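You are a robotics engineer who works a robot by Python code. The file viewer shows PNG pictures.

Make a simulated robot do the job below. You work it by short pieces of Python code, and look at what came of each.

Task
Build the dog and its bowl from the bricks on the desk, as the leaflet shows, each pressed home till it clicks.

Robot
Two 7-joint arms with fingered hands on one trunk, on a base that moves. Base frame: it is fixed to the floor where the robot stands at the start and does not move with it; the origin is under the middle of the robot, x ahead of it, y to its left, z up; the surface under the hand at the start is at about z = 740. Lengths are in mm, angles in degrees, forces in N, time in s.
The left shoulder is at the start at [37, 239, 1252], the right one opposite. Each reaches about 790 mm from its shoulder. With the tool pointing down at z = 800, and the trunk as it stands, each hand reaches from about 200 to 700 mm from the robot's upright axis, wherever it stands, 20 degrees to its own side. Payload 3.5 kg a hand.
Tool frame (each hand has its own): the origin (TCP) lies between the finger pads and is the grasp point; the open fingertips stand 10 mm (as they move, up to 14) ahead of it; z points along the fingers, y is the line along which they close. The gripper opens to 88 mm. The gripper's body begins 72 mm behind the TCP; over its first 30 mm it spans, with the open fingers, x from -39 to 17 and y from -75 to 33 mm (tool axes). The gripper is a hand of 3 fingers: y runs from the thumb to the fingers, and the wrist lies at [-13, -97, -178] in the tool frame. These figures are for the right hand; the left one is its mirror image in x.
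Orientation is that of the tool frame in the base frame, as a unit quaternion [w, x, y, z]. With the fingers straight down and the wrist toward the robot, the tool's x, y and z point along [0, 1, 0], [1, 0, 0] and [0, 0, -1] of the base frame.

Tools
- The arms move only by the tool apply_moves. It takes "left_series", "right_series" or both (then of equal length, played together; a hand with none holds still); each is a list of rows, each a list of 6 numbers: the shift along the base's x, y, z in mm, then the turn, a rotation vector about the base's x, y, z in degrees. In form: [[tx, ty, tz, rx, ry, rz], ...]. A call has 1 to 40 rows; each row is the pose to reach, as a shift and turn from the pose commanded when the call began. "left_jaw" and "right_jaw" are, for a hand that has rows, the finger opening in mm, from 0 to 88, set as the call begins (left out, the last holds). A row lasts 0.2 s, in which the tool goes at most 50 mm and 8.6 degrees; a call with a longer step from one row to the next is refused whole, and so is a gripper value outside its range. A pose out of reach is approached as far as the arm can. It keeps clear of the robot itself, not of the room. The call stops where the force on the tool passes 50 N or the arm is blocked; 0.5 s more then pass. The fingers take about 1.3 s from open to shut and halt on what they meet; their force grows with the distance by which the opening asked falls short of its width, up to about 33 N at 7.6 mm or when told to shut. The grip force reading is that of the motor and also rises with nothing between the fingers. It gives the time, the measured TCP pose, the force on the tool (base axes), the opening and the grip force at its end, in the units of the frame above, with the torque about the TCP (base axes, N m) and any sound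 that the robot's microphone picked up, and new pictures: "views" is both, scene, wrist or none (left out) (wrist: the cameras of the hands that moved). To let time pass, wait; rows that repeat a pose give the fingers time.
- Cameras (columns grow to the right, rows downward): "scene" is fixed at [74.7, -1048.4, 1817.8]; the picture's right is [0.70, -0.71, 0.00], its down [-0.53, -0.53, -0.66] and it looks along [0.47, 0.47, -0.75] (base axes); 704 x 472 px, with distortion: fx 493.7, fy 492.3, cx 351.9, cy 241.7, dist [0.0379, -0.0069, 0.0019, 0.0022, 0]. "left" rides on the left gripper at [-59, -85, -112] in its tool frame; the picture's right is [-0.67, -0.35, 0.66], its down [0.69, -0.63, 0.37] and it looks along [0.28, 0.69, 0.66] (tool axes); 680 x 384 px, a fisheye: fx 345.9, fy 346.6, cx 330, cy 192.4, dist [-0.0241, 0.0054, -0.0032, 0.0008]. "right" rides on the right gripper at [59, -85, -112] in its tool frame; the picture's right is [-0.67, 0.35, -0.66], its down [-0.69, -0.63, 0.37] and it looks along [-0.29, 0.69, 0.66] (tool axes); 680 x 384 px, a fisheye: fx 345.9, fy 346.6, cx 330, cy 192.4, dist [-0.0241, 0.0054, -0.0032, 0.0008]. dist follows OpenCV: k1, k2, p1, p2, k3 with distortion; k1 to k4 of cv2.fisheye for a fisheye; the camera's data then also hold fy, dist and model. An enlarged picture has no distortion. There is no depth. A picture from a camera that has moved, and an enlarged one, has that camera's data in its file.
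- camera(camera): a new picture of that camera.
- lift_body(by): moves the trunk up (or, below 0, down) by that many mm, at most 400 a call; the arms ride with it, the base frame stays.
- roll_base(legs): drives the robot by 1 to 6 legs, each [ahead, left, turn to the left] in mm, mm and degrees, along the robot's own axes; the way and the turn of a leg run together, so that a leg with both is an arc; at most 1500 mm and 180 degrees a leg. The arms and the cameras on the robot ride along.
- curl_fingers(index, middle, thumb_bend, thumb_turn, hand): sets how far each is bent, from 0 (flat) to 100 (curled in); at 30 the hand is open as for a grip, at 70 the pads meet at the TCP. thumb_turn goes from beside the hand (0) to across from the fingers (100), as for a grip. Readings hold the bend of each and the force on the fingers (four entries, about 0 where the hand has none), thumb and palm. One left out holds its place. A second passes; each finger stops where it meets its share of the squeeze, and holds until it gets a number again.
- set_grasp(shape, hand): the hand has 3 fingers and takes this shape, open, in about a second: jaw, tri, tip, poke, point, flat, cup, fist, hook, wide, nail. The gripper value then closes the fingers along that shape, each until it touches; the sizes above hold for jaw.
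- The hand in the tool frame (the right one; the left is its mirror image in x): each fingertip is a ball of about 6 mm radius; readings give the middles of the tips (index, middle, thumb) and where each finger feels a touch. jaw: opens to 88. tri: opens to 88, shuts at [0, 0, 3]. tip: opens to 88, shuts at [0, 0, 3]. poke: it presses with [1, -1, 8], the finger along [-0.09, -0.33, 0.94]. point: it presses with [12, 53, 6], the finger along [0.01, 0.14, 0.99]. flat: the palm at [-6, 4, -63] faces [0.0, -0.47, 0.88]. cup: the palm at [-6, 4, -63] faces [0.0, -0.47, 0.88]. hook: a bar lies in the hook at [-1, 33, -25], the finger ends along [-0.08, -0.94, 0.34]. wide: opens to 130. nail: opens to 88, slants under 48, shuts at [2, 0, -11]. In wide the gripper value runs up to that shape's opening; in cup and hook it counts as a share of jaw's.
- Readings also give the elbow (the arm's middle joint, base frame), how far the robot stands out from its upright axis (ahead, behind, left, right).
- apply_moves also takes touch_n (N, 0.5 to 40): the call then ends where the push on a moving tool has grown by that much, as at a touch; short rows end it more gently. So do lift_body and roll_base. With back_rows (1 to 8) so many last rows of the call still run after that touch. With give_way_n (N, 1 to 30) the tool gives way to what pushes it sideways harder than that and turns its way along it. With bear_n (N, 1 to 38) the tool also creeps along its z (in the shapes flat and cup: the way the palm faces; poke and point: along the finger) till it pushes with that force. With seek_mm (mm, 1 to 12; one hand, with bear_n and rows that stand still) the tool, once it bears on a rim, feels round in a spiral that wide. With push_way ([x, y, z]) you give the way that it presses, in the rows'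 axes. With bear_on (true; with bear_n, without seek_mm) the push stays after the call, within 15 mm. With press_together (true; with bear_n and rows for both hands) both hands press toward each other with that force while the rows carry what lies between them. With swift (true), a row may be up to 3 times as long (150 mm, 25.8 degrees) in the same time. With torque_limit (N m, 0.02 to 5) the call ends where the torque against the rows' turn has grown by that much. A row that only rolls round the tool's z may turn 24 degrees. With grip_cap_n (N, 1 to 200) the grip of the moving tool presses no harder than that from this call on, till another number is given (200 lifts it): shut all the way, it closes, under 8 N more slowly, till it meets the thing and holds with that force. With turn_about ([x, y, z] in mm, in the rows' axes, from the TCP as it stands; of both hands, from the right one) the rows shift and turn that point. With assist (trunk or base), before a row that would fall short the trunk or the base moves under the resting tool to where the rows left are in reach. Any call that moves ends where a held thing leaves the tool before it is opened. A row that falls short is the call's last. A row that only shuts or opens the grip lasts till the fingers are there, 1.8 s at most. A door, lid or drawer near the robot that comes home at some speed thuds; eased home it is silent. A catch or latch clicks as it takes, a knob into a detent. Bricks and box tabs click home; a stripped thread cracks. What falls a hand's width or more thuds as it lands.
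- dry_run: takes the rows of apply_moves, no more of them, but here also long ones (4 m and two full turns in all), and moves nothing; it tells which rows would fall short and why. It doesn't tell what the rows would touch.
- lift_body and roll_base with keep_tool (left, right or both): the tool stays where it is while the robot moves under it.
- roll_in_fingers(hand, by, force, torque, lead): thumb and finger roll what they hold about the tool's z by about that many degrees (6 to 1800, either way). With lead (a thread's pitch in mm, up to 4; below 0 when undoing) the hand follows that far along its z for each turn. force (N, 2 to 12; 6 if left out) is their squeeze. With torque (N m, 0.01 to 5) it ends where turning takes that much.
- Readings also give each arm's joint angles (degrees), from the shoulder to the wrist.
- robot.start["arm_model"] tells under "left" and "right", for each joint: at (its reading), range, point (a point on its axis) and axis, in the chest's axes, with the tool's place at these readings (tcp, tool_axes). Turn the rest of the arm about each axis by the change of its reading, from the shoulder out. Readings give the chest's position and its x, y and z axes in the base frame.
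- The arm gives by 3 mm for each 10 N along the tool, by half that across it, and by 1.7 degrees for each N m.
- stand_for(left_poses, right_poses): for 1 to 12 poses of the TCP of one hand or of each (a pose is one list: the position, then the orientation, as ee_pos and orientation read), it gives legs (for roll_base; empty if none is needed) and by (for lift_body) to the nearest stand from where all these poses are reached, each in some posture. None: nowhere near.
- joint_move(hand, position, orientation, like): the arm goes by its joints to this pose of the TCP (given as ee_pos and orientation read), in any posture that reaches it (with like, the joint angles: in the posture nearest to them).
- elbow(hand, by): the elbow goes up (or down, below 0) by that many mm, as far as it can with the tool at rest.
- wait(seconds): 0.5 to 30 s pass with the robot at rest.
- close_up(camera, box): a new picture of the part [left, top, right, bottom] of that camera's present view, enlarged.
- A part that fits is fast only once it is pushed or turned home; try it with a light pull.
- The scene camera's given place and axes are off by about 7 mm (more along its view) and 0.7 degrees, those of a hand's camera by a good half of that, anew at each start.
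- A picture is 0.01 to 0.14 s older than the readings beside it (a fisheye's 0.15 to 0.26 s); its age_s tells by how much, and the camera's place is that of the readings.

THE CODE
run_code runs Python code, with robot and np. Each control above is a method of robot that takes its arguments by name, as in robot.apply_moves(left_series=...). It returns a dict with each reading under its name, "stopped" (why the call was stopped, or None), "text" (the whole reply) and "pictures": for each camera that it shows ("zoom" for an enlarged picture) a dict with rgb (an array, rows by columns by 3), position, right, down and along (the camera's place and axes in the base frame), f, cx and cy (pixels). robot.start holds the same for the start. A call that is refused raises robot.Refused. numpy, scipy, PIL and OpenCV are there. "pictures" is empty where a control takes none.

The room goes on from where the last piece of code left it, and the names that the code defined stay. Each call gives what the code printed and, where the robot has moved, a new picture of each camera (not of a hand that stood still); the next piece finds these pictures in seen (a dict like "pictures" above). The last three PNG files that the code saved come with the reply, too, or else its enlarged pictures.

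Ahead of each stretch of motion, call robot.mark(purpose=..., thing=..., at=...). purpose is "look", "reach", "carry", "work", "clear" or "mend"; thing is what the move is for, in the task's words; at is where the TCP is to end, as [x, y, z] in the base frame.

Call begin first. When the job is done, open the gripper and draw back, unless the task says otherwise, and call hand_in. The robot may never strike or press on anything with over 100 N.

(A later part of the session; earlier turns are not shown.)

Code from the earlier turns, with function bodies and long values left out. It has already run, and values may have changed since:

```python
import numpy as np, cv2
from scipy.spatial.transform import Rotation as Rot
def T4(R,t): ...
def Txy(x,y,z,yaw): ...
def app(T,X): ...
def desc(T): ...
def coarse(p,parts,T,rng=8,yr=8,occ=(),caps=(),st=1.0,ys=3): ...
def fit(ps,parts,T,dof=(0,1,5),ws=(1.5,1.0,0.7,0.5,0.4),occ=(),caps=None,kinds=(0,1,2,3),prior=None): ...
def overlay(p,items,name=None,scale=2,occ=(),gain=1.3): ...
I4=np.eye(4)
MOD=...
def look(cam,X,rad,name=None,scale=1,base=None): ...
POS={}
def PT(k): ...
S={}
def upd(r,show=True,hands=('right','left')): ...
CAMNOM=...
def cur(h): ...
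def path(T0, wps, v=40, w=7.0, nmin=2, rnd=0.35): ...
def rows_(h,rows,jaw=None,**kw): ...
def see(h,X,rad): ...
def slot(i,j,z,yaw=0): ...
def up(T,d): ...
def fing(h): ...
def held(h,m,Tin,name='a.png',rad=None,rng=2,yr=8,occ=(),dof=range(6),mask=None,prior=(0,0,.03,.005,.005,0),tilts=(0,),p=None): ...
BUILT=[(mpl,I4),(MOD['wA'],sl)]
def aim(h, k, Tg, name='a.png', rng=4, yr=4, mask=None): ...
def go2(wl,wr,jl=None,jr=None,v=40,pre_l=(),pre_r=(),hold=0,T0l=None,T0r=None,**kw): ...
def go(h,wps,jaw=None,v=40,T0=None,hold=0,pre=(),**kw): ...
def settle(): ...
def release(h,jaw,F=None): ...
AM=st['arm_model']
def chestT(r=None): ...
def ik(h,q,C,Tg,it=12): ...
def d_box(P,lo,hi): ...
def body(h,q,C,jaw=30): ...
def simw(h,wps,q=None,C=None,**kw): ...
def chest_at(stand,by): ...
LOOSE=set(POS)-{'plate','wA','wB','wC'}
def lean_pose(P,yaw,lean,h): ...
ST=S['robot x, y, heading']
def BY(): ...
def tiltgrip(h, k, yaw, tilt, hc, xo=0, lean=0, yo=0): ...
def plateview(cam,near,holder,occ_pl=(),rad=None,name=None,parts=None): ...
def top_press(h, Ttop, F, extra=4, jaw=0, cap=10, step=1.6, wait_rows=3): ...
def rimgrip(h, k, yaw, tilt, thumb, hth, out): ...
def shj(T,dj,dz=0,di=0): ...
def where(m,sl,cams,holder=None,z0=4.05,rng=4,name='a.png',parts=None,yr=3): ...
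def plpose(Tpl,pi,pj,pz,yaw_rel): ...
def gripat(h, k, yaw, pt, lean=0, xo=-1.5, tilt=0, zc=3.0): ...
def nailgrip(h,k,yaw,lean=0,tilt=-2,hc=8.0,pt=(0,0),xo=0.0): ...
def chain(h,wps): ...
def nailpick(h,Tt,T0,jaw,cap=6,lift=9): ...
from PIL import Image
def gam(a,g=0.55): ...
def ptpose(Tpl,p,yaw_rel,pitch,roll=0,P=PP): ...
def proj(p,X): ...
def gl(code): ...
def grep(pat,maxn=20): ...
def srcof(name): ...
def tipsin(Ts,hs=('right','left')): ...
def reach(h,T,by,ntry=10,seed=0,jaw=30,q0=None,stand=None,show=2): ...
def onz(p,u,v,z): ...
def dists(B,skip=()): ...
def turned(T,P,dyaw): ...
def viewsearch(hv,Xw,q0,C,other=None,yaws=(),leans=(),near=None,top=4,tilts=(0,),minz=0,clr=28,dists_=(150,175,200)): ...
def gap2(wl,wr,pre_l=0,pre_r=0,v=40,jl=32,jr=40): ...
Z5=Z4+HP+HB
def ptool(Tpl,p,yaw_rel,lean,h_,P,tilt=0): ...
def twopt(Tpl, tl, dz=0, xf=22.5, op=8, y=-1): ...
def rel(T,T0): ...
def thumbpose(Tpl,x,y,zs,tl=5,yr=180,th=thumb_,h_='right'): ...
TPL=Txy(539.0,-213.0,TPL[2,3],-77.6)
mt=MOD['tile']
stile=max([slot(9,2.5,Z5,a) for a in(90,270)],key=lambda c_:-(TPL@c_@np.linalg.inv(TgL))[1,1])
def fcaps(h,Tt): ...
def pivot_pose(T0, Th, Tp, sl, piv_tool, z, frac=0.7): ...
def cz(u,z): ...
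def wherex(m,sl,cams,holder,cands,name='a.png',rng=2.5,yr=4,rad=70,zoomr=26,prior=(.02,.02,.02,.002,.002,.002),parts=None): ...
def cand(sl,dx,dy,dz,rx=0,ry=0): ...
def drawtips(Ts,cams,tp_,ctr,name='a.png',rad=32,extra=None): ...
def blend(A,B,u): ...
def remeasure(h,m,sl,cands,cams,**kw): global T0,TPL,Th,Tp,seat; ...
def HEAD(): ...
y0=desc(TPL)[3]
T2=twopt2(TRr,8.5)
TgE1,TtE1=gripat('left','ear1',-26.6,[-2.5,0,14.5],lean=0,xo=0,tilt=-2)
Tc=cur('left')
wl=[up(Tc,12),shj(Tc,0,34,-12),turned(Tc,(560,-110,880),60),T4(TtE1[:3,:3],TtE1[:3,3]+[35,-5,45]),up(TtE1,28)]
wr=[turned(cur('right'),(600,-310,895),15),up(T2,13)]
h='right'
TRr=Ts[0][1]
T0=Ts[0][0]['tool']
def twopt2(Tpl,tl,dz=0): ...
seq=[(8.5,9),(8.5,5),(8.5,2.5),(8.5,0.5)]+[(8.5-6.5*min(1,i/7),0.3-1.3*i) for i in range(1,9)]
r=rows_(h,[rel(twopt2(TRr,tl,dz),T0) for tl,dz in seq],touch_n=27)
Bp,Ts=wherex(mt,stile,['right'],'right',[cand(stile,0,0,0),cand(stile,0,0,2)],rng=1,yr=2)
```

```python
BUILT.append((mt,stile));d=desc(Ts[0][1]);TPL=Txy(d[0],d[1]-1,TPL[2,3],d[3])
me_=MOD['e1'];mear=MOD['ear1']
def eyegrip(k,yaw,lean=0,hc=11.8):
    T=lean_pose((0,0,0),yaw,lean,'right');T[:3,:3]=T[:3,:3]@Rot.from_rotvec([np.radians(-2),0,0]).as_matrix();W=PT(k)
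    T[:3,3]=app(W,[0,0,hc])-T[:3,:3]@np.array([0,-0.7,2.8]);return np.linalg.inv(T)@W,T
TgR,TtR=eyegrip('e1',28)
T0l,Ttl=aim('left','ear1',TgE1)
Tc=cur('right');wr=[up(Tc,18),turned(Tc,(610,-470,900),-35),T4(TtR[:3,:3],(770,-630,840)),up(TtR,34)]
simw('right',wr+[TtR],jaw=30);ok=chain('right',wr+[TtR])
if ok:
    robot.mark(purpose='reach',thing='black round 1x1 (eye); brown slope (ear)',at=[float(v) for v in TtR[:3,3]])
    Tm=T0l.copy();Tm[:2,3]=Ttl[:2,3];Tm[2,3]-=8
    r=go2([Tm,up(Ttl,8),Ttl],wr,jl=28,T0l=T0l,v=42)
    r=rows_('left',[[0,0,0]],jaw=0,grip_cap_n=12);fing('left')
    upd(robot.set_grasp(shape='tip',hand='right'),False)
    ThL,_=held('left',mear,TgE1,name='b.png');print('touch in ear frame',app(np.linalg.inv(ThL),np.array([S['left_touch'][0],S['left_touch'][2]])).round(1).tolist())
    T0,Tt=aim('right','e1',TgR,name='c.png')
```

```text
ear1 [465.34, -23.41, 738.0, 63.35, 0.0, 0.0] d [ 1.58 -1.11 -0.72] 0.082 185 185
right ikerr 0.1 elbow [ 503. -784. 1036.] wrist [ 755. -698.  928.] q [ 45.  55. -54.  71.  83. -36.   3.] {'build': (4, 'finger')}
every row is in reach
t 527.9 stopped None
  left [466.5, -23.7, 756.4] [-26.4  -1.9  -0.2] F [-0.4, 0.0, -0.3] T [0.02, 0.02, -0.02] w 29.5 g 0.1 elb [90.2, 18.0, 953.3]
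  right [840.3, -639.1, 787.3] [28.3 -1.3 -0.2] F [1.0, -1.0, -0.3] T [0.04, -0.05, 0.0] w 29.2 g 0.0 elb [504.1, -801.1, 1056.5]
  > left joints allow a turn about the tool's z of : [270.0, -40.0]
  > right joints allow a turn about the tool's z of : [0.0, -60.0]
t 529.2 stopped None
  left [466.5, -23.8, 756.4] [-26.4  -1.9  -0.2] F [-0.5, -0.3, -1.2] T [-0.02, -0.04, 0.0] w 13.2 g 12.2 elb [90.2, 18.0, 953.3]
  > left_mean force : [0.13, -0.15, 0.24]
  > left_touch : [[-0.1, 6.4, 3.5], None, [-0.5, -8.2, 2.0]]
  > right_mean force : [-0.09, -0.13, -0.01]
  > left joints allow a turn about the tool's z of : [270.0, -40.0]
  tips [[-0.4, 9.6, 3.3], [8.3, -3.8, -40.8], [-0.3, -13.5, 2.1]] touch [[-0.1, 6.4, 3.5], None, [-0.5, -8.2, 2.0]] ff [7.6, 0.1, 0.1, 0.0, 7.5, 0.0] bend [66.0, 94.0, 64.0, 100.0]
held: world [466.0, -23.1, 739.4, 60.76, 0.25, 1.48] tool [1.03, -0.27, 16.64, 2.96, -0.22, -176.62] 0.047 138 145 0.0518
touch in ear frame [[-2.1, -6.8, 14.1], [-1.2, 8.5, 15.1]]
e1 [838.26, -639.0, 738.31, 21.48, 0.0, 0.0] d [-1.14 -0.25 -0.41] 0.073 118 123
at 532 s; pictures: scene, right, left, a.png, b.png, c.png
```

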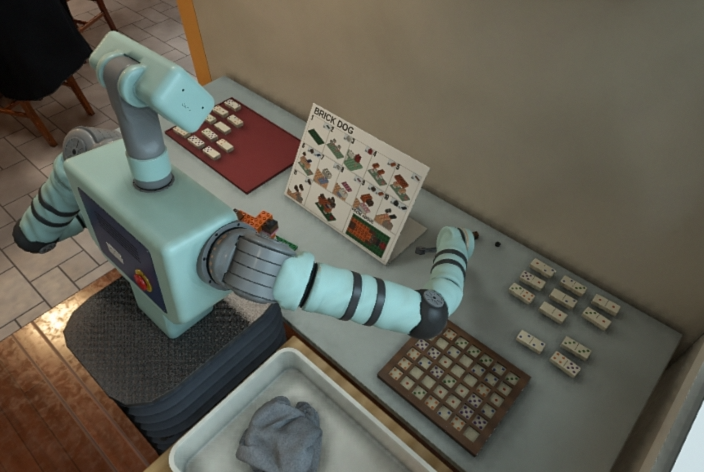

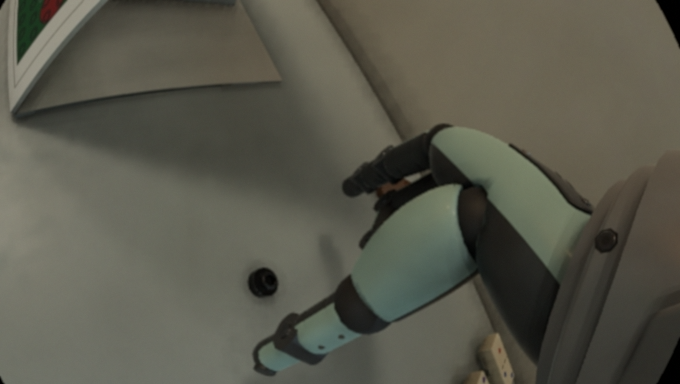

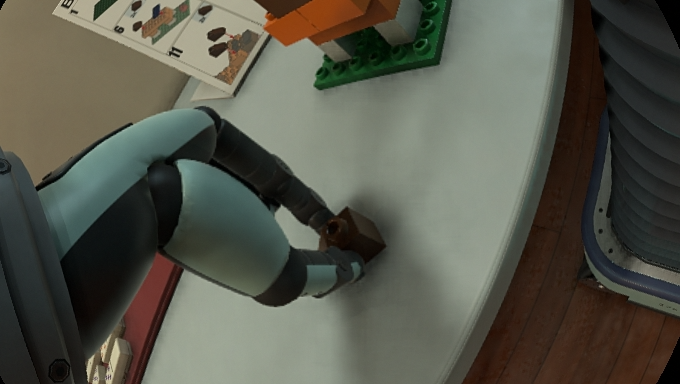

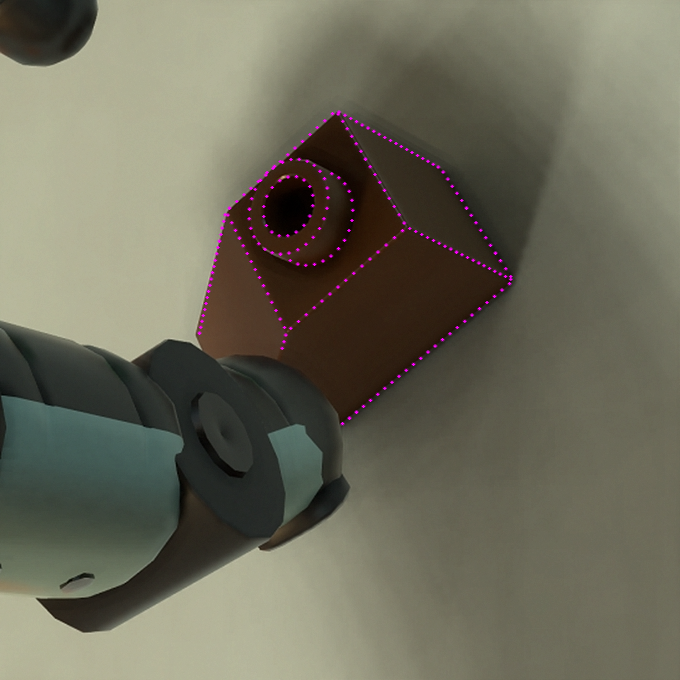

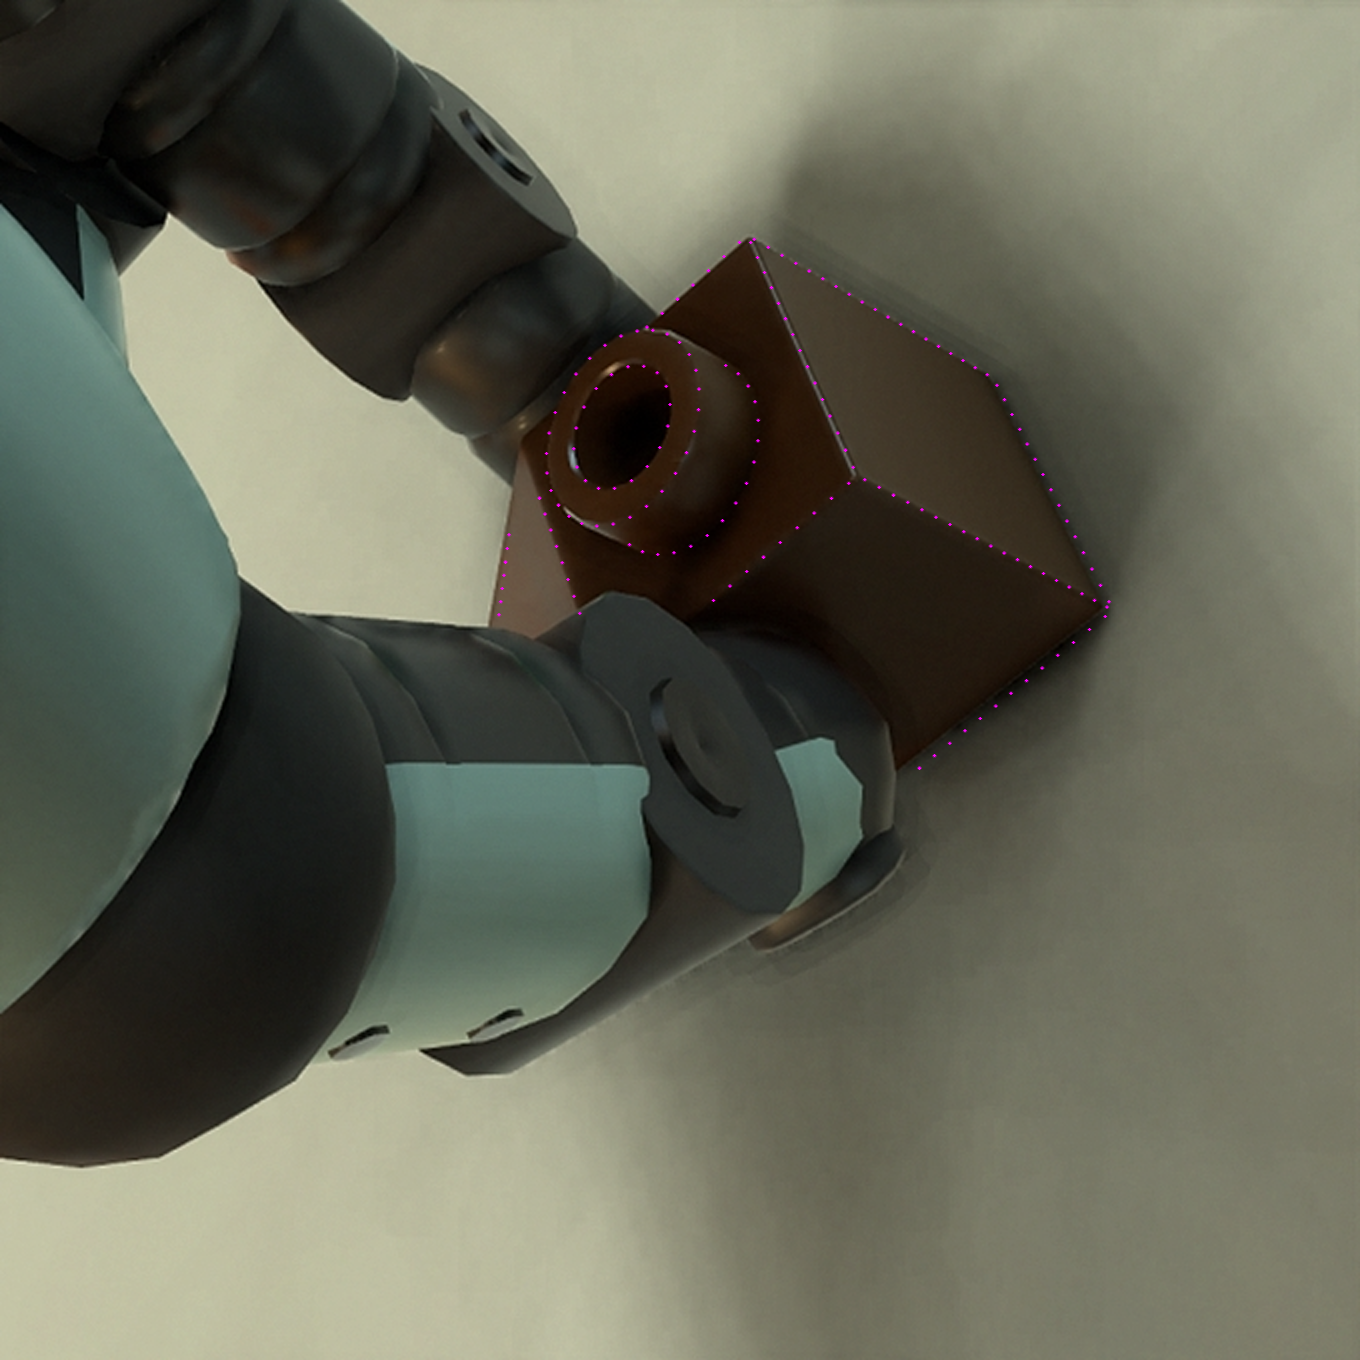

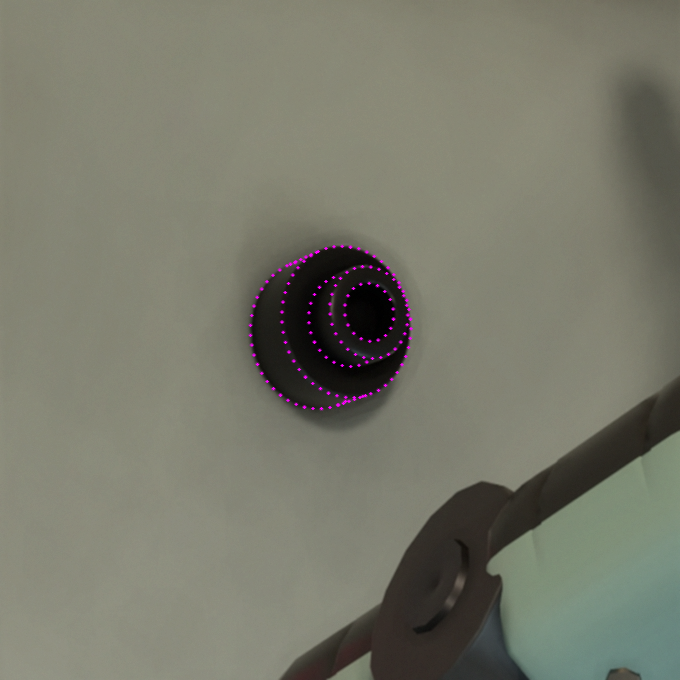

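```python
LOOSE.discard('ear1');SKIP=['e1']
se=[slot(7,2,Z5,0),slot(7,3,Z5,0)]
Te=lean_pose(app(TPL,[24,0,Z5+20]),y0+220,0,'right');C195=chest_at(ST,-195)
qe80,_=ik('right',np.array([62,14,-61,94,116,-96,-27.]),chestT(),Te,it=40);qe195,_=ik('right',np.array([84,18,-54,110,127,-100,-4.]),C195,Te,it=40)
Bo80=body('right',qe80,chestT(),12)[0];Bo195=body('right',qe195,C195,12)[0]
Xe=app(TPL,[[24,0,Z5+6],[24,16,Z5+10],[24,-16,Z5]])
VS=viewsearch('left',Xe,np.array([15,50,-15,115,120,-75,-45.]),chestT(),Bo80,yaws=(-50,-70,-90,-105),leans=(-25,-10,5),tilts=(-10,-25,-35),top=0)
n=0
for o in VS:
    q,e_=ik('left',o[2],C195,o[1],it=40);lo_,hi_=np.array(AM['left']['range']).T
    if e_<1 and np.minimum(q-lo_,hi_-q).min()>3:
        B=body('left',q,C195,20)[0];g_=(np.linalg.norm(B[:,None,:3]-Bo195[None,:,:3],axis=2)-B[:,None,3]-Bo195[None,:,3]).min()
        Q=app(np.linalg.inv(C195),B[B[:,4]>=2,:3]);ch=(d_box(Q,[-110,-150,-260],[105,150,90])-B[B[:,4]>=2,3]).min()
        print([i for i,v in enumerate(VS) if v is o][0],o[1][:3,3].round(),o[3],q.round(),'gap',round(g_),'chest',round(ch));n+=1
        if n>7: break
```

```text
1 [ 618. -169.  863.] (-70, 5, -10, 460, 90, 180, 35, 33, 43, np.float64(-87.0)) [ 32.  71. -10. 136. 117. -73.   6.] gap 43 chest 160
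3 [ 646. -178.  874.] (-70, 5, -10, 520, 90, 180, 39, 53, 46, np.float64(-98.0)) [ 41.  69. -15. 132. 118. -76.   8.] gap 46 chest 175
6 [ 617. -148.  878.] (-70, 5, -10, 460, 90, 205, 35, 47, 53, np.float64(-87.0)) [ 29.  76.  -5. 135. 124. -72.   1.] gap 53 chest 168
7 [ 643. -178.  878.] (-90, 5, -10, 460, 90, 205, 35, 50, 37, np.float64(-107.0)) [ 49.  67. -22. 123. 136. -86. -10.] gap 38 chest 210
9 [ 659. -210.  868.] (-90, 5, -25, 520, 90, 180, 26, 58, 44, np.float64(-112.0)) [ 42.  57. -18. 118. 135. -79. -20.] gap 44 chest 226
10 [ 662. -241.  868.] (-105, 5, -25, 520, 90, 180, 26, 57, 36, np.float64(-127.0)) [ 53.  51. -28. 109. 145. -90. -25.] gap 36 chest 250
11 [ 643. -173.  868.] (-70, 5, -25, 520, 90, 180, 26, 53, 60, np.float64(-92.0)) [ 24.  64.  -4. 131. 120. -64. -10.] gap 60 chest 186
13 [ 636. -153.  910.] (-70, -10, -25, 520, 90, 205, 31, 67, 46, np.float64(-85.0)) [ 18.  68.   9. 139. 118. -63. -14.] gap 51 chest 172
at 532 s; pictures: none, as the robot has not moved
```

```python
TV3=VS[9][1];Tc=cur('left');h='right';k='e1';m=me_;Tg=TgR
wl=[T4(Tc[:3,:3],Tc[:3,3]+[4,0,25]),turned(Tc,(580,-50,840),-25),TV3];simw('left',wl)
Tm=T0.copy();Tm[:2,3]=Tt[:2,3];Tm[2,3]-=12
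r=go2(wl,[Tm,up(Tt,8),up(Tt,0.3)],jr=19,T0r=T0,pre_r=[[0,0,-1],[0,0,-3],[0,0,-5]]);settle();fing(h)
def eyeview(h,Tg,name='a.png'):
    p=see(h,app(cur(h)@Tg,[0,0,6]),24);p['caps']=[(c_,r_-0.3) for c_,r_ in p['caps']]
    T=coarse(p,[(me_,I4)],p['tool']@Tg,rng=3,yr=0,ys=1,caps=p['caps'],st=0.5)
    T,inf=fit(p,me_,T,dof=(0,1,2),ws=(1.5,1,.7,.5,.4,.3),prior=[0,0,0.05,0,0,0])
    Th=np.linalg.inv(p['tool'])@T;tips=app(np.linalg.inv(Th),np.array(S[h+'_fingertips']))
    print('eye',T[:3,3].round(1),'in tool',Th[:3,3].round(2),inf['med'],inf['used'],inf['n'],'tips z',tips[[0,2],2].round(1))
    p2=dict(p);p2['rgb']=gam(p['rgb'],.6).copy()
    for t_ in np.array(S[h+'_fingertips'])[[0,2]]:
        X_=app(p['tool'],t_);u=proj(p,X_);cv2.circle(p2['rgb'],(int(u[0]),int(u[1])),int(6.3*p['f']/((X_-p['position'])@p['along'])),(255,255,0),1)
    overlay(p2,[(me_,T)],name,1);return Th,p
Th,p_=eyeview(h,Tg)
```

```text
left ikerr 0.1 elbow [414.  46. 940.] wrist [682. -48. 987.] q [ 28.  34. -17.  95. 126. -95. -34.] {'build': (46, 'finger')}
t 536.9 stopped None
  left [658.8, -211.4, 866.3] [-87.9 -24.8  -5.4] F [0.0, 0.2, -0.6] T [-0.03, 0.03, 0.01] w 11.9 g 11.6 elb [411.4, 46.6, 935.9]
  right [836.8, -638.9, 752.9] [25.8 -1.9  0.1] F [-1.2, 0.5, 0.1] T [0.0, 0.01, 0.0] w 18.3 g 0.1 elb [499.1, -792.4, 1039.6]
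  > left_touch : [[-1.7, 6.7, 2.9], None, [-2.0, -9.5, 2.5]]
  > left joints allow a turn about the tool's z of : [210.0, -130.0]
  > right joints allow a turn about the tool's z of : [0.0, 0.0]
  tips [[0.4, 15.4, 3.5], [-6.8, -2.1, -40.5], [-0.4, -15.7, 3.0]] touch [[9.6, 25.2, 11.0], None, [3.1, -24.7, 9.7]] ff [0.0, 0.0, 0.1, 0.1, 0.0, 0.1] bend [61.0, 93.0, 62.0, 100.0]
eye [ 839.2 -638.4  738.4] in tool [ 0.55 -0.12 14.02] 0.053 90 92 tips z [11.1 10.5]
at 537 s; pictures: scene, right, left, a.png
```

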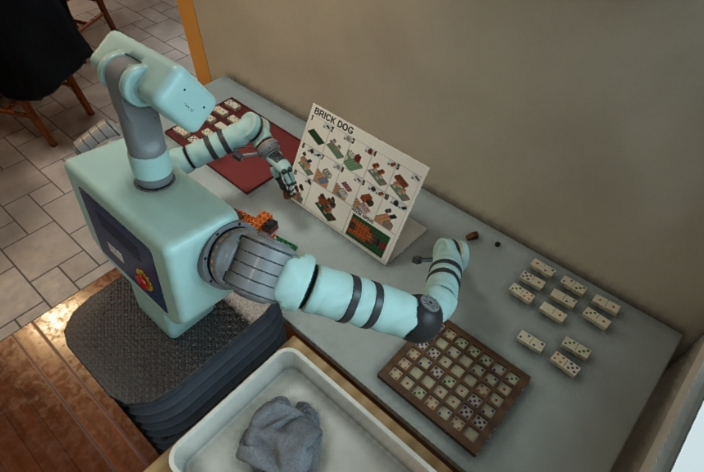

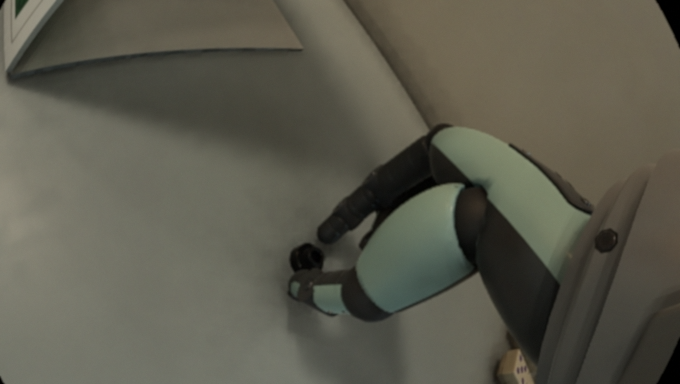

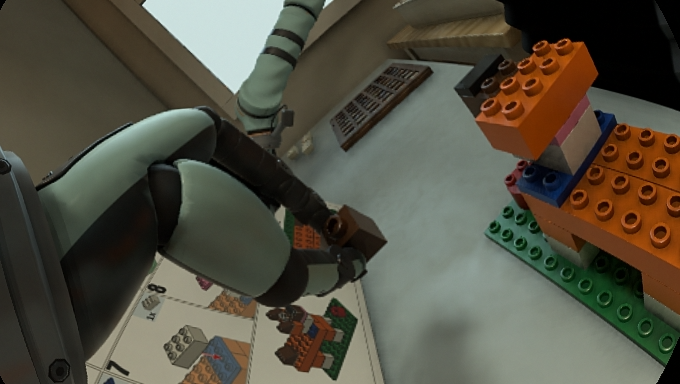

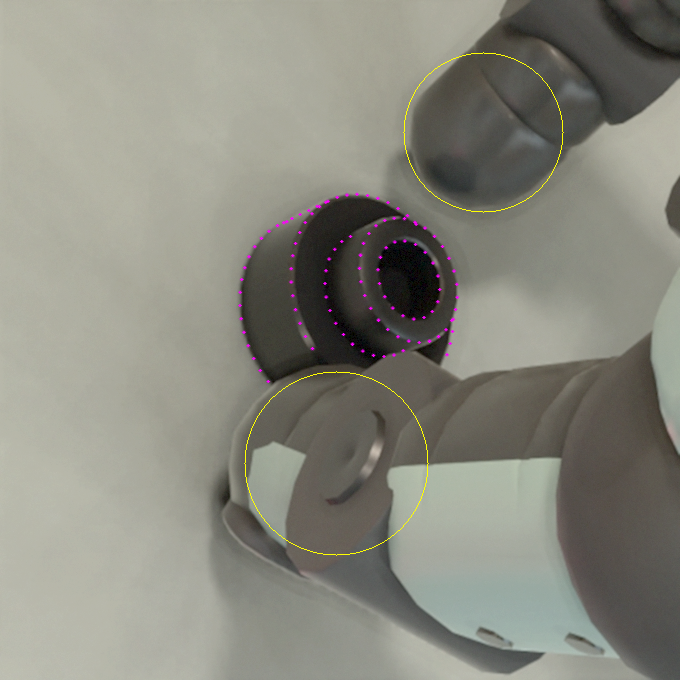

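```python
SKIP=[];LOOSE.discard('e1');sl=se[0]
def eyeseat(Tpl,sl,Th,yaw_rel=220):
    # tool pose with the eye (round) upright on its stud
    best=None
    Ts_=Tpl@sl@np.linalg.inv(Th);yw=np.degrees(np.arctan2(Ts_[1,1],Ts_[0,1]));a=(desc(Tpl)[3]+yaw_rel-yw+180)%360-180
    s2=sl@Txy(0,0,0,a);return s2,Tpl@s2@np.linalg.inv(Th)
sl,seat=eyeseat(TPL,se[0],Th);Tc=cur(h)
wr=[up(Tc,16),turned(Tc,(770,-630,840),15),turned(Tc,(620,-440,900),70),shj(seat,0,30,14),up(seat,10)]
simw(h,wr,jaw=10);print(chain(h,wr),len(path(Tc,wr,48)));gap2([cur('left')],wr,jl=16,jr=10)
r=rows_(h,[[0,0,0.5]],jaw=0,grip_cap_n=2.5);fing(h)
Th,p_=eyeview(h,Th)
```

```text
right ikerr 0.1 elbow [ 602. -576. 1053.] wrist [ 626. -290. 1053.] q [ 72.  19. -70.  95. 122. -82. -34.] {'build': (10, 'finger')}
every row is in reach
True 19
gaps [202, 202, 202, 202, 202, 202, 202, 202, 202, 202, 192, 170, 146, 125, 109, 99, 90, 75, 57, 50]
t 538.5 stopped None
  right [836.9, -639.2, 755.1] [25.8 -1.9  0.1] F [-0.6, 0.0, 1.6] T [0.02, -0.01, -0.03] w 6.5 g 2.5 elb [502.5, -791.9, 1039.6]
  > left_touch : [[-2.1, 6.5, 3.1], None, [-2.8, -8.4, 1.9]]
  > right_touch : [[1.5, 6.8, 5.7], None, [-0.2, -6.0, 6.9]]
  > right joints allow a turn about the tool's z of : [0.0, 0.0]
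  tips [[1.3, 9.1, 2.6], [-7.0, -3.4, -43.0], [0.3, -9.9, 1.5]] touch [[1.5, 6.8, 5.7], None, [-0.2, -6.0, 6.9]] ff [3.3, 0.0, 0.1, 0.0, 2.8, 0.0] bend [67.0, 95.0, 67.0, 100.0]
eye [ 839.1 -636.8  741.1] in tool [ 0.49  0.51 15.07] 0.04 45 47 tips z [12.8 13.2]
at 538 s; pictures: scene, right, a.png
```

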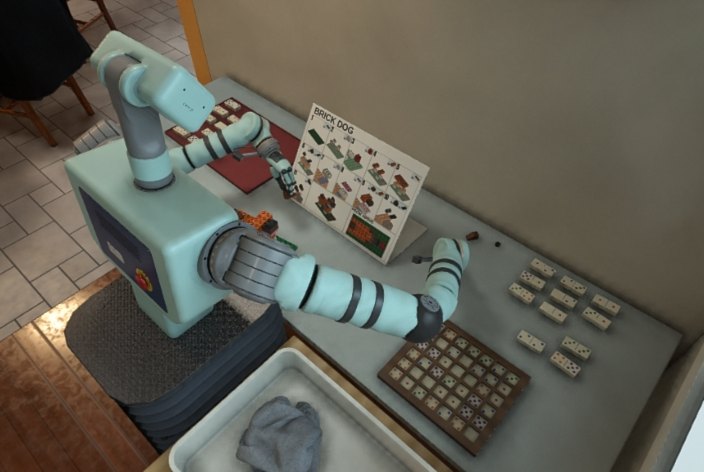

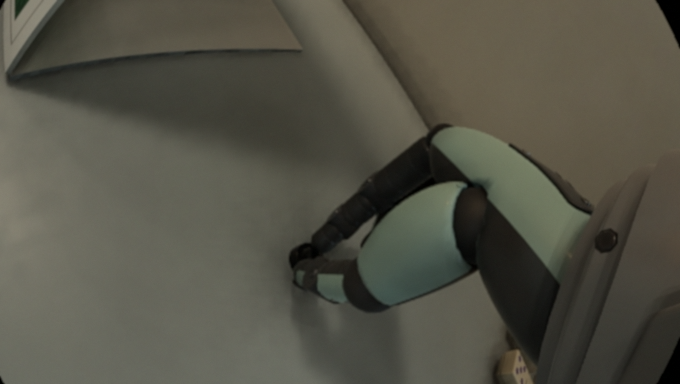

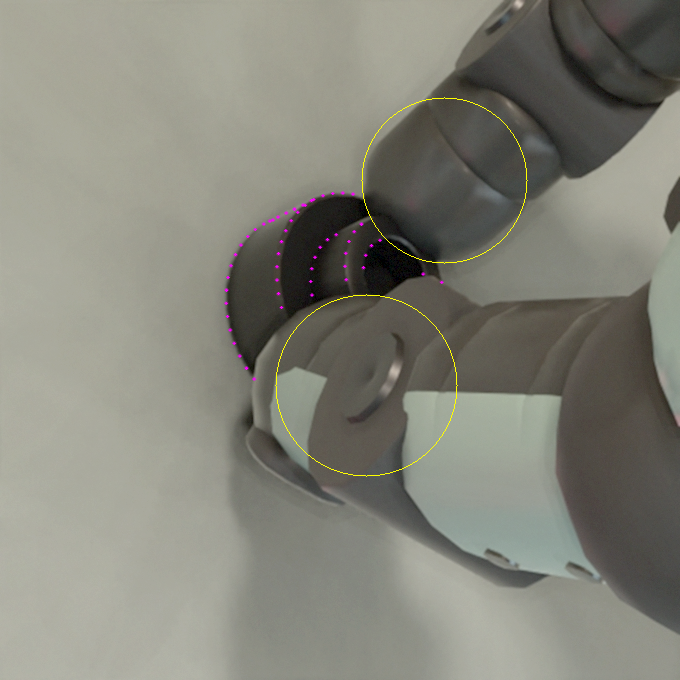

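```python
r=settle();fing(h);print(S['right_mean force'],S['right_grip_width'],S['right_ee_pos'])
qs=[robot.camera(camera='right') for _ in range(3)];print([q_.get('right_touch') for q_ in qs],list(qs[0].keys())[:12])
p=see(h,app(cur(h),[0,0,8]),17);ps_=look('scene',app(cur(h),[0,0,8]),45)
Image.fromarray(gam(p['rgb'],.5)).save('a.png');Image.fromarray(gam(ps_['rgb'],.6)).save('b.png')
```

```text
tips [[1.3, 9.1, 2.6], [-7.0, -3.4, -43.0], [0.0, -9.1, 2.7]] touch [[0.9, 6.7, 5.3], None, [-0.2, -5.1, 5.9]] ff [3.4, 0.1, 0.0, 0.1, 3.1, 0.1] bend [67.0, 95.0, 68.0, 100.0]
[0.09, -0.02, 2.12] 6.3 [836.8, -639.2, 755.1]
[None, None, None] ['stopped', 'text', 'taken', 'pictures']
at 539 s; pictures: scene, a.png, b.png
```

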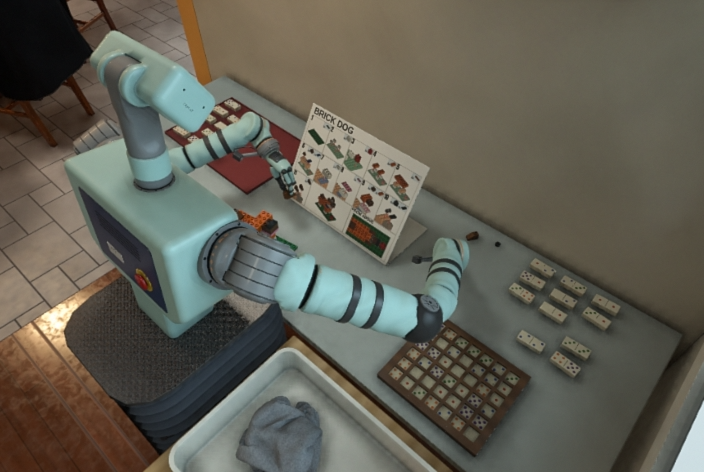

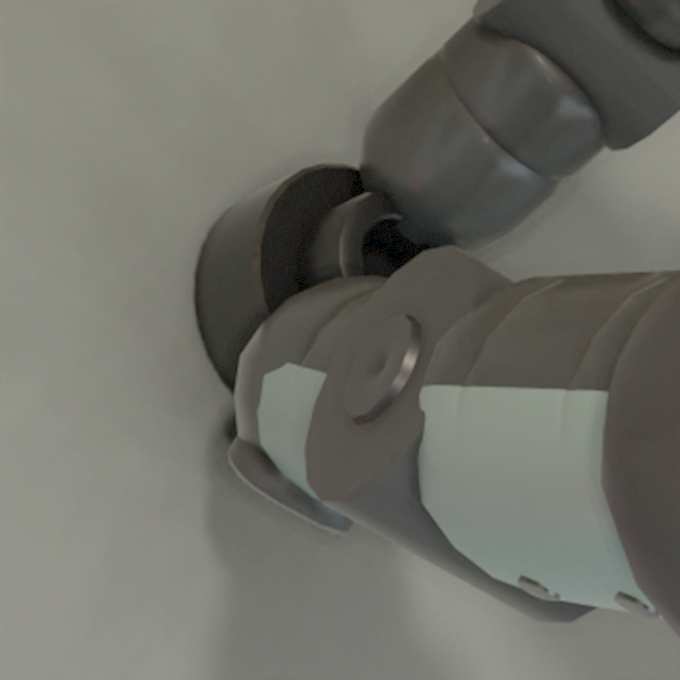

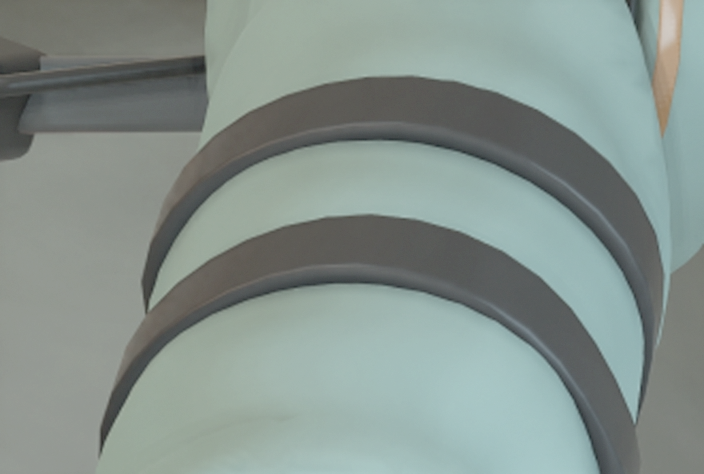

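```python
robot.mark(purpose='carry',thing='black round 1x1 (eye)',at=[float(v) for v in seat[:3,3]])
r=rows_(h,[[0,0,2],[0,0,4.5]],jaw=0,grip_cap_n=1.3);fing(h)
def eyeray(h,Th0):
    # the eye's place in the grip, taken to lie on the pinch's middle line
    p=see(h,app(cur(h)@Th0,[0,0,6]),20);p['caps']=[(c_,r_-0.3) for c_,r_ in p['caps']]
    T=coarse(p,[(me_,I4)],p['tool']@Th0,rng=2,yr=0,ys=1,caps=p['caps'],st=0.5)
    T,inf=fit(p,me_,T,dof=(0,1,2,3,4),ws=(1.2,1,.7,.5,.4,.3),prior=[.03,.03,.03,.003,.003,0])
    Th=np.linalg.inv(p['tool'])@T;c=CAMNOM[h][:3,3];X=app(Th,[0,0,4]);X=c+(X-c)*(0-c[1])/(X[1]-c[1])
    print('t',S['time_s'],'eye in tool',Th[:3,3].round(2),'axis',Th[:3,2].round(2),'on y=0:',X.round(2),inf['med'],inf['used'],inf['n'],'w',S[h+'_grip_width'])
    p2=dict(p);p2['rgb']=gam(p['rgb'],.55);return Th,overlay(p2,[(me_,T)],None,1)
Th1,im1=eyeray(h,Th)
upd(robot.wait(seconds=1.0),False);fing(h)
Th2,im2=eyeray(h,Th1);Image.fromarray(np.hstack([im1,im2])).save('a.png')
```

```text
t 539.8 stopped None
  right [838.7, -640.1, 758.3] [25.8 -1.9  0.1] F [-0.1, -0.3, -0.6] T [-0.02, -0.01, 0.02] w 5.0 g 2.2 elb [501.3, -794.0, 1041.4]
  > left_touch : [[-2.2, 6.7, 3.5], None, [-1.8, -8.2, 1.6]]
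  > right joints allow a turn about the tool's z of : [0.0, 0.0]
  tips [[1.0, 6.7, 3.2], [-7.0, -3.4, -43.0], [0.2, -6.8, 1.4]] touch [[0.9, 6.7, 5.3], None, [-0.2, -5.1, 5.9]] ff [0.1, 0.1, 0.1, 0.0, 0.2, 0.0] bend [69.0, 95.0, 67.0, 100.0]
t 539.8 eye in tool [ 2.62 -4.31 10.28] axis [-0.    0.13 -0.99] on y=0: [-0.03  0.   11.85] 0.065 46 49 w 5.0
  tips [[1.4, 4.7, 4.3], [-7.0, -2.6, -41.5], [0.4, -7.2, 3.1]] touch [[0.7, 2.9, 8.0], None, [-0.2, -2.7, 6.8]] ff [1.4, 0.0, 0.0, 0.1, 0.9, 0.0] bend [68.0, 95.0, 71.0, 100.0]
t 540.8 eye in tool [ 0.59 -0.96 18.5 ] axis [-0.01  0.09 -1.  ] on y=0: [ 0.13  0.   15.41] 0.043 44 45 w 0.1
at 541 s; pictures: scene, right, a.png
```

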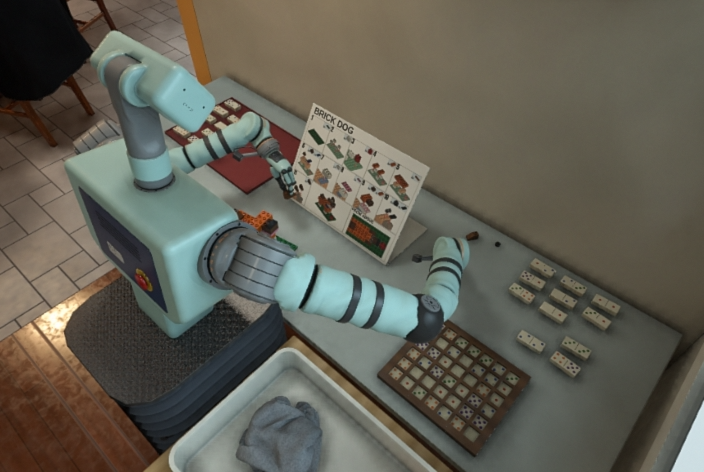

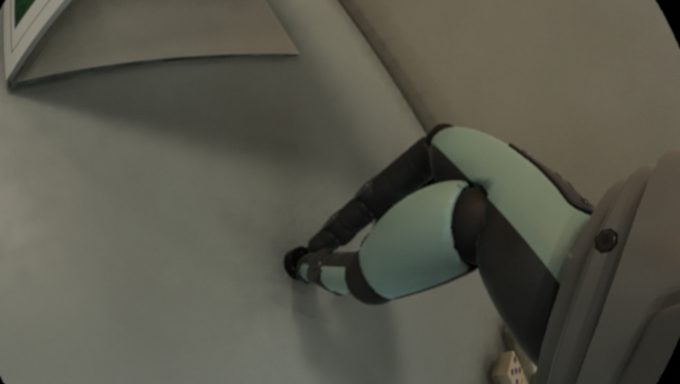

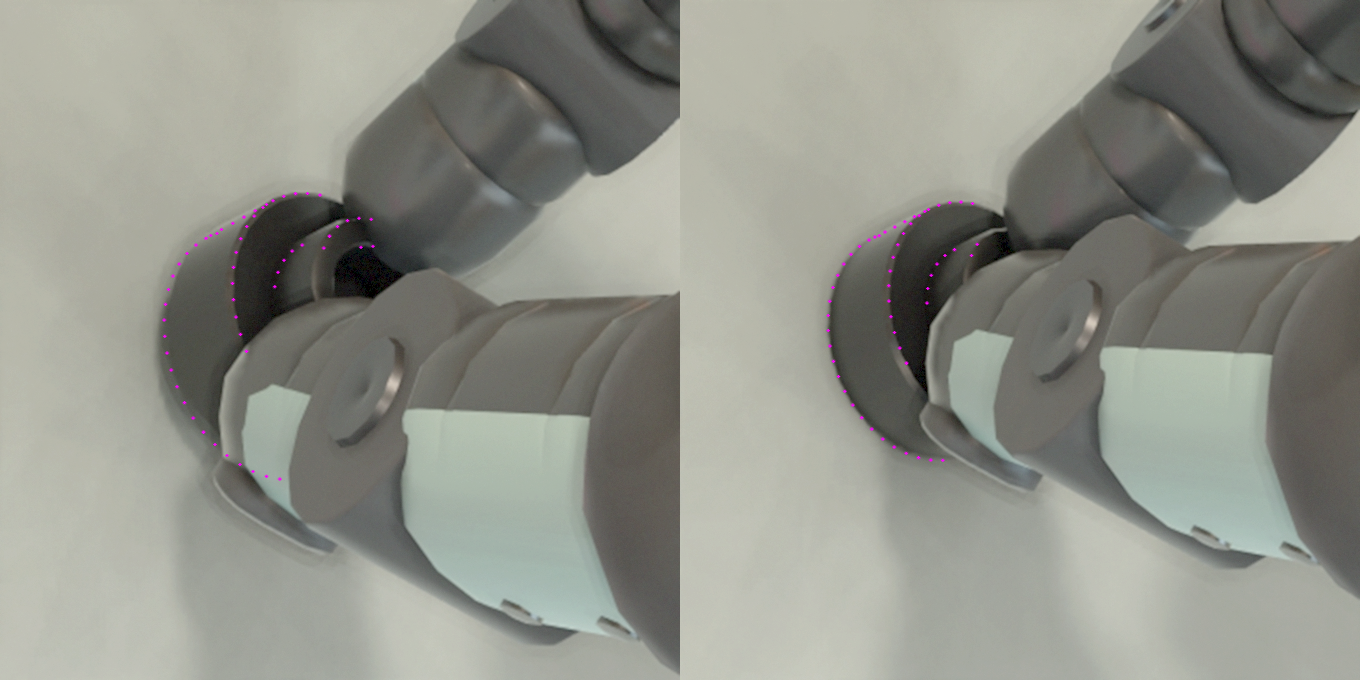

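```python
robot.mark(purpose='mend',thing='black round 1x1 (eye): take it by its rim with the nails',at=[838.5,-639.,735.5])
upd(robot.set_grasp(shape='nail',hand='right'),False)
W=cur(h)@Th2;POS['e1'][:2]=[839.0,-638.6]
Tg=np.linalg.inv(cur(h))@PT('e1');Th,p_=eyeview(h,Tg)
We=p_['tool']@Th;T0=p_['tool'];Tt=T0.copy();Tt[:3,3]=app(We,[0,0,8.4])-Tt[:3,:3]@np.array([1.5,-1.2,-11.3]);print(rel(Tt,T0))
Tg=np.linalg.inv(Tt)@We
r=go(h,[up(Tt,3.2)],T0=T0,jaw=25,v=9,pre=[[0,0,0],[0,0,0],[0,0,-1],[0,0,-4]],grip_cap_n=10);settle();fing(h)
Th,p_=eyeview(h,np.linalg.inv(up(Tt,3.2))@We)
```

```text
eye [ 838.8 -637.9  739.6] in tool [ 0.26 -0.19 18.65] 0.065 113 118 tips z [17.1 14.8]
[np.float64(2.3271522336890484), np.float64(-0.17208195011801308), np.float64(-21.504836825193593), np.float64(0.0), np.float64(0.0), np.float64(0.0)]
t 545.2 stopped None
  right [839.2, -640.5, 739.2] [25.8 -1.9  0.1] F [0.5, 0.5, 0.8] T [-0.01, -0.04, -0.04] w 25.8 g 0.0 elb [502.3, -783.7, 1033.1]
  > left_touch : [[-0.6, 6.4, 3.5], None, [-0.4, -8.7, 2.3]]
  > right joints allow a turn about the tool's z of : [0.0, 0.0]
  tips [[1.6, 18.9, -9.7], [-6.4, -3.0, -38.9], [1.0, -19.1, -11.6]] touch [[0.7, 2.9, 8.0], None, [-0.2, -2.7, 6.8]] ff [0.2, 0.1, 0.0, 0.0, 0.0, 0.0] bend [69.0, 93.0, 50.0, 100.0]
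eye [ 839.4 -637.5  740.5] in tool [ 2.   -1.2   0.76] 0.06 100 102 tips z [11.1 11.7]
at 546 s; pictures: scene, right, a.png
```

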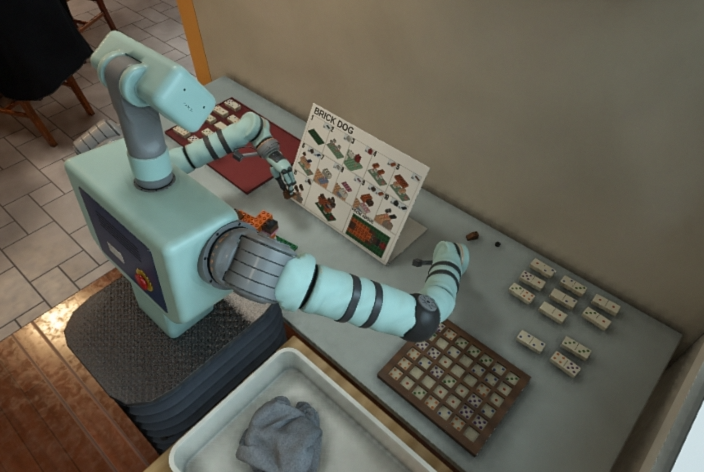

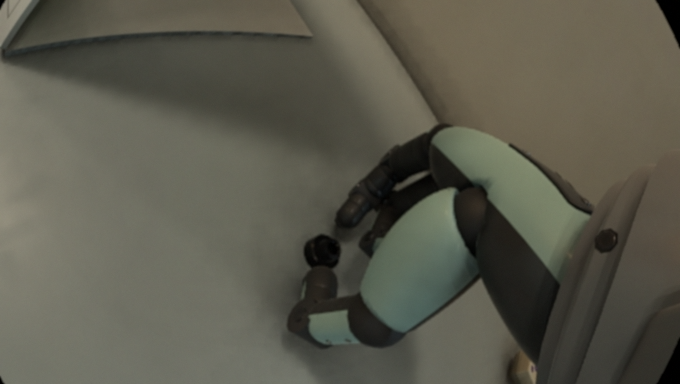

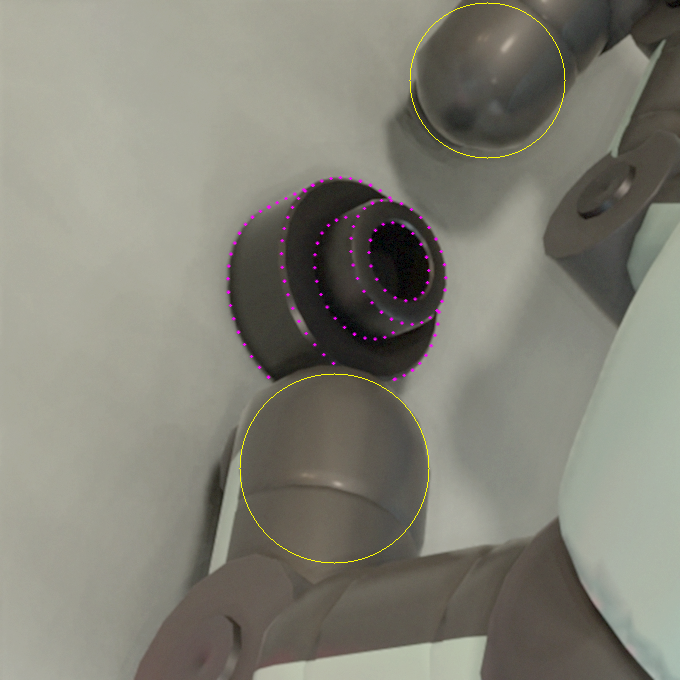

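```python
sl,seat=eyeseat(TPL,se[0],T4(Th[:3,:3],[2,-1.5,-2]),238);Tc=cur(h)
def eyepath(Tc,seat): return [up(Tc,25),turned(Tc,(770,-630,840),15),turned(Tc,(620,-440,900),75),shj(seat,0,32,14),up(seat,11)]
wr=eyepath(Tc,seat);simw(h,wr,jaw=14);print(chain(h,wr));gap2([cur('left')],wr,jl=16,jr=14)
r=rows_(h,[[0,0,-z] for z in(1.2,2.4,3.6,4.8,6,7,8)],touch_n=2.5)
r=rows_(h,[[0,0,0],[0,0,0]],jaw=0,grip_cap_n=4,bear_n=3);fing(h)
r=rows_(h,[[0,0,2.5],[0,0,5.5]]);fing(h);settle();fing(h)
Th1,im1=eyeray(h,T4(Th[:3,:3],[2,-1.5,-2]));Image.fromarray(im1).save('a.png')
```

```text
right ikerr 0.1 elbow [ 599. -542. 1053.] wrist [ 637. -257. 1038.] q [ 73.  12. -72.  85. 132. -94. -48.] {'build': (-5, 'finger')}
every row is in reach
True
gaps [202, 202, 202, 202, 202, 202, 202, 202, 202, 202, 202, 190, 171, 152, 135, 121, 111, 103, 87, 68, 52, 38, 30]
t 547.6 stopped stopped in row 7 (right hand): the force on the tool changed by as much as was asked; the commanded pose now lies on the row's line, as far along as the tool got
  right [839.6, -639.4, 735.9] [25.8 -1.9  0.1] F [-0.2, -0.2, 1.1] T [-0.02, 0.01, -0.01] w 25.7 g 0.0 elb [502.5, -778.8, 1028.9]
  > left_touch : [[-0.3, 7.0, 2.8], None, [-0.9, -9.0, 2.4]]
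  > right joints allow a turn about the tool's z of : [0.0, 0.0]
  > stopped in row 7 (right hand) : the force on the tool changed by as much as was asked; the commanded pose now lies on the row's line, as far along as the tool got
t 549.2 stopped None
  right [839.3, -640.3, 733.4] [25.7 -1.8  0.1] F [0.5, -1.0, 3.4] T [0.02, 0.03, 0.01] w 12.5 g 4.0 elb [502.5, -778.8, 1028.9]
  > left_mean force : [0.16, 0.11, 0.26]
  > left_touch : [[-1.3, 7.8, 3.0], None, [-0.6, -9.1, 2.4]]
  > right_mean force : [-0.15, -0.04, 2.87]
  > right_touch : [[4.1, 6.4, -8.7], None, [2.0, -10.9, -9.6]]
  > right joints allow a turn about the tool's z of : [0.0, 0.0]
  tips [[1.6, 9.6, -10.2], [-6.1, -3.5, -45.2], [2.0, -14.8, -11.1]] touch [[4.1, 6.4, -8.7], None, [2.0, -10.9, -9.6]] ff [6.1, 0.1, 0.0, 0.0, 5.7, 0.1] bend [74.0, 97.0, 50.0, 100.0]
t 550.0 stopped None
  right [839.5, -640.6, 739.7] [25.7 -1.8  0.1] F [1.2, -0.5, 0.8] T [-0.03, -0.01, 0.0] w 10.1 g 4.3 elb [503.0, -785.2, 1030.7]
  > left_touch : [[-1.0, 6.6, 3.1], None, [-1.4, -8.5, 1.7]]
  > right_touch : [[2.0, 6.0, -7.6], None, [1.9, -9.4, -7.1]]
  > right joints allow a turn about the tool's z of : [0.0, 0.0]
  tips [[2.9, 9.6, -9.8], [-7.1, -3.1, -46.7], [2.0, -14.8, -11.1]] touch [[2.0, 6.0, -7.6], None, [1.9, -9.4, -7.1]] ff [3.4, 0.1, 0.1, 0.0, 3.5, 0.0] bend [74.0, 98.0, 50.0, 100.0]
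  tips [[2.9, 9.6, -9.8], [-7.1, -3.1, -46.7], [2.0, -14.8, -11.1]] touch [[2.4, 5.8, -6.9], None, [1.7, -10.3, -7.0]] ff [3.4, 0.0, 0.0, 0.0, 4.0, 0.1] bend [74.0, 98.0, 50.0, 100.0]
t 550.5 eye in tool [ 3.02 -2.04 -2.2 ] axis [-0.   -0.11 -0.99] on y=0: [ 1.32  0.   -3.  ] 0.052 76 80 w 10.1
at 551 s; pictures: scene, right, a.png
```

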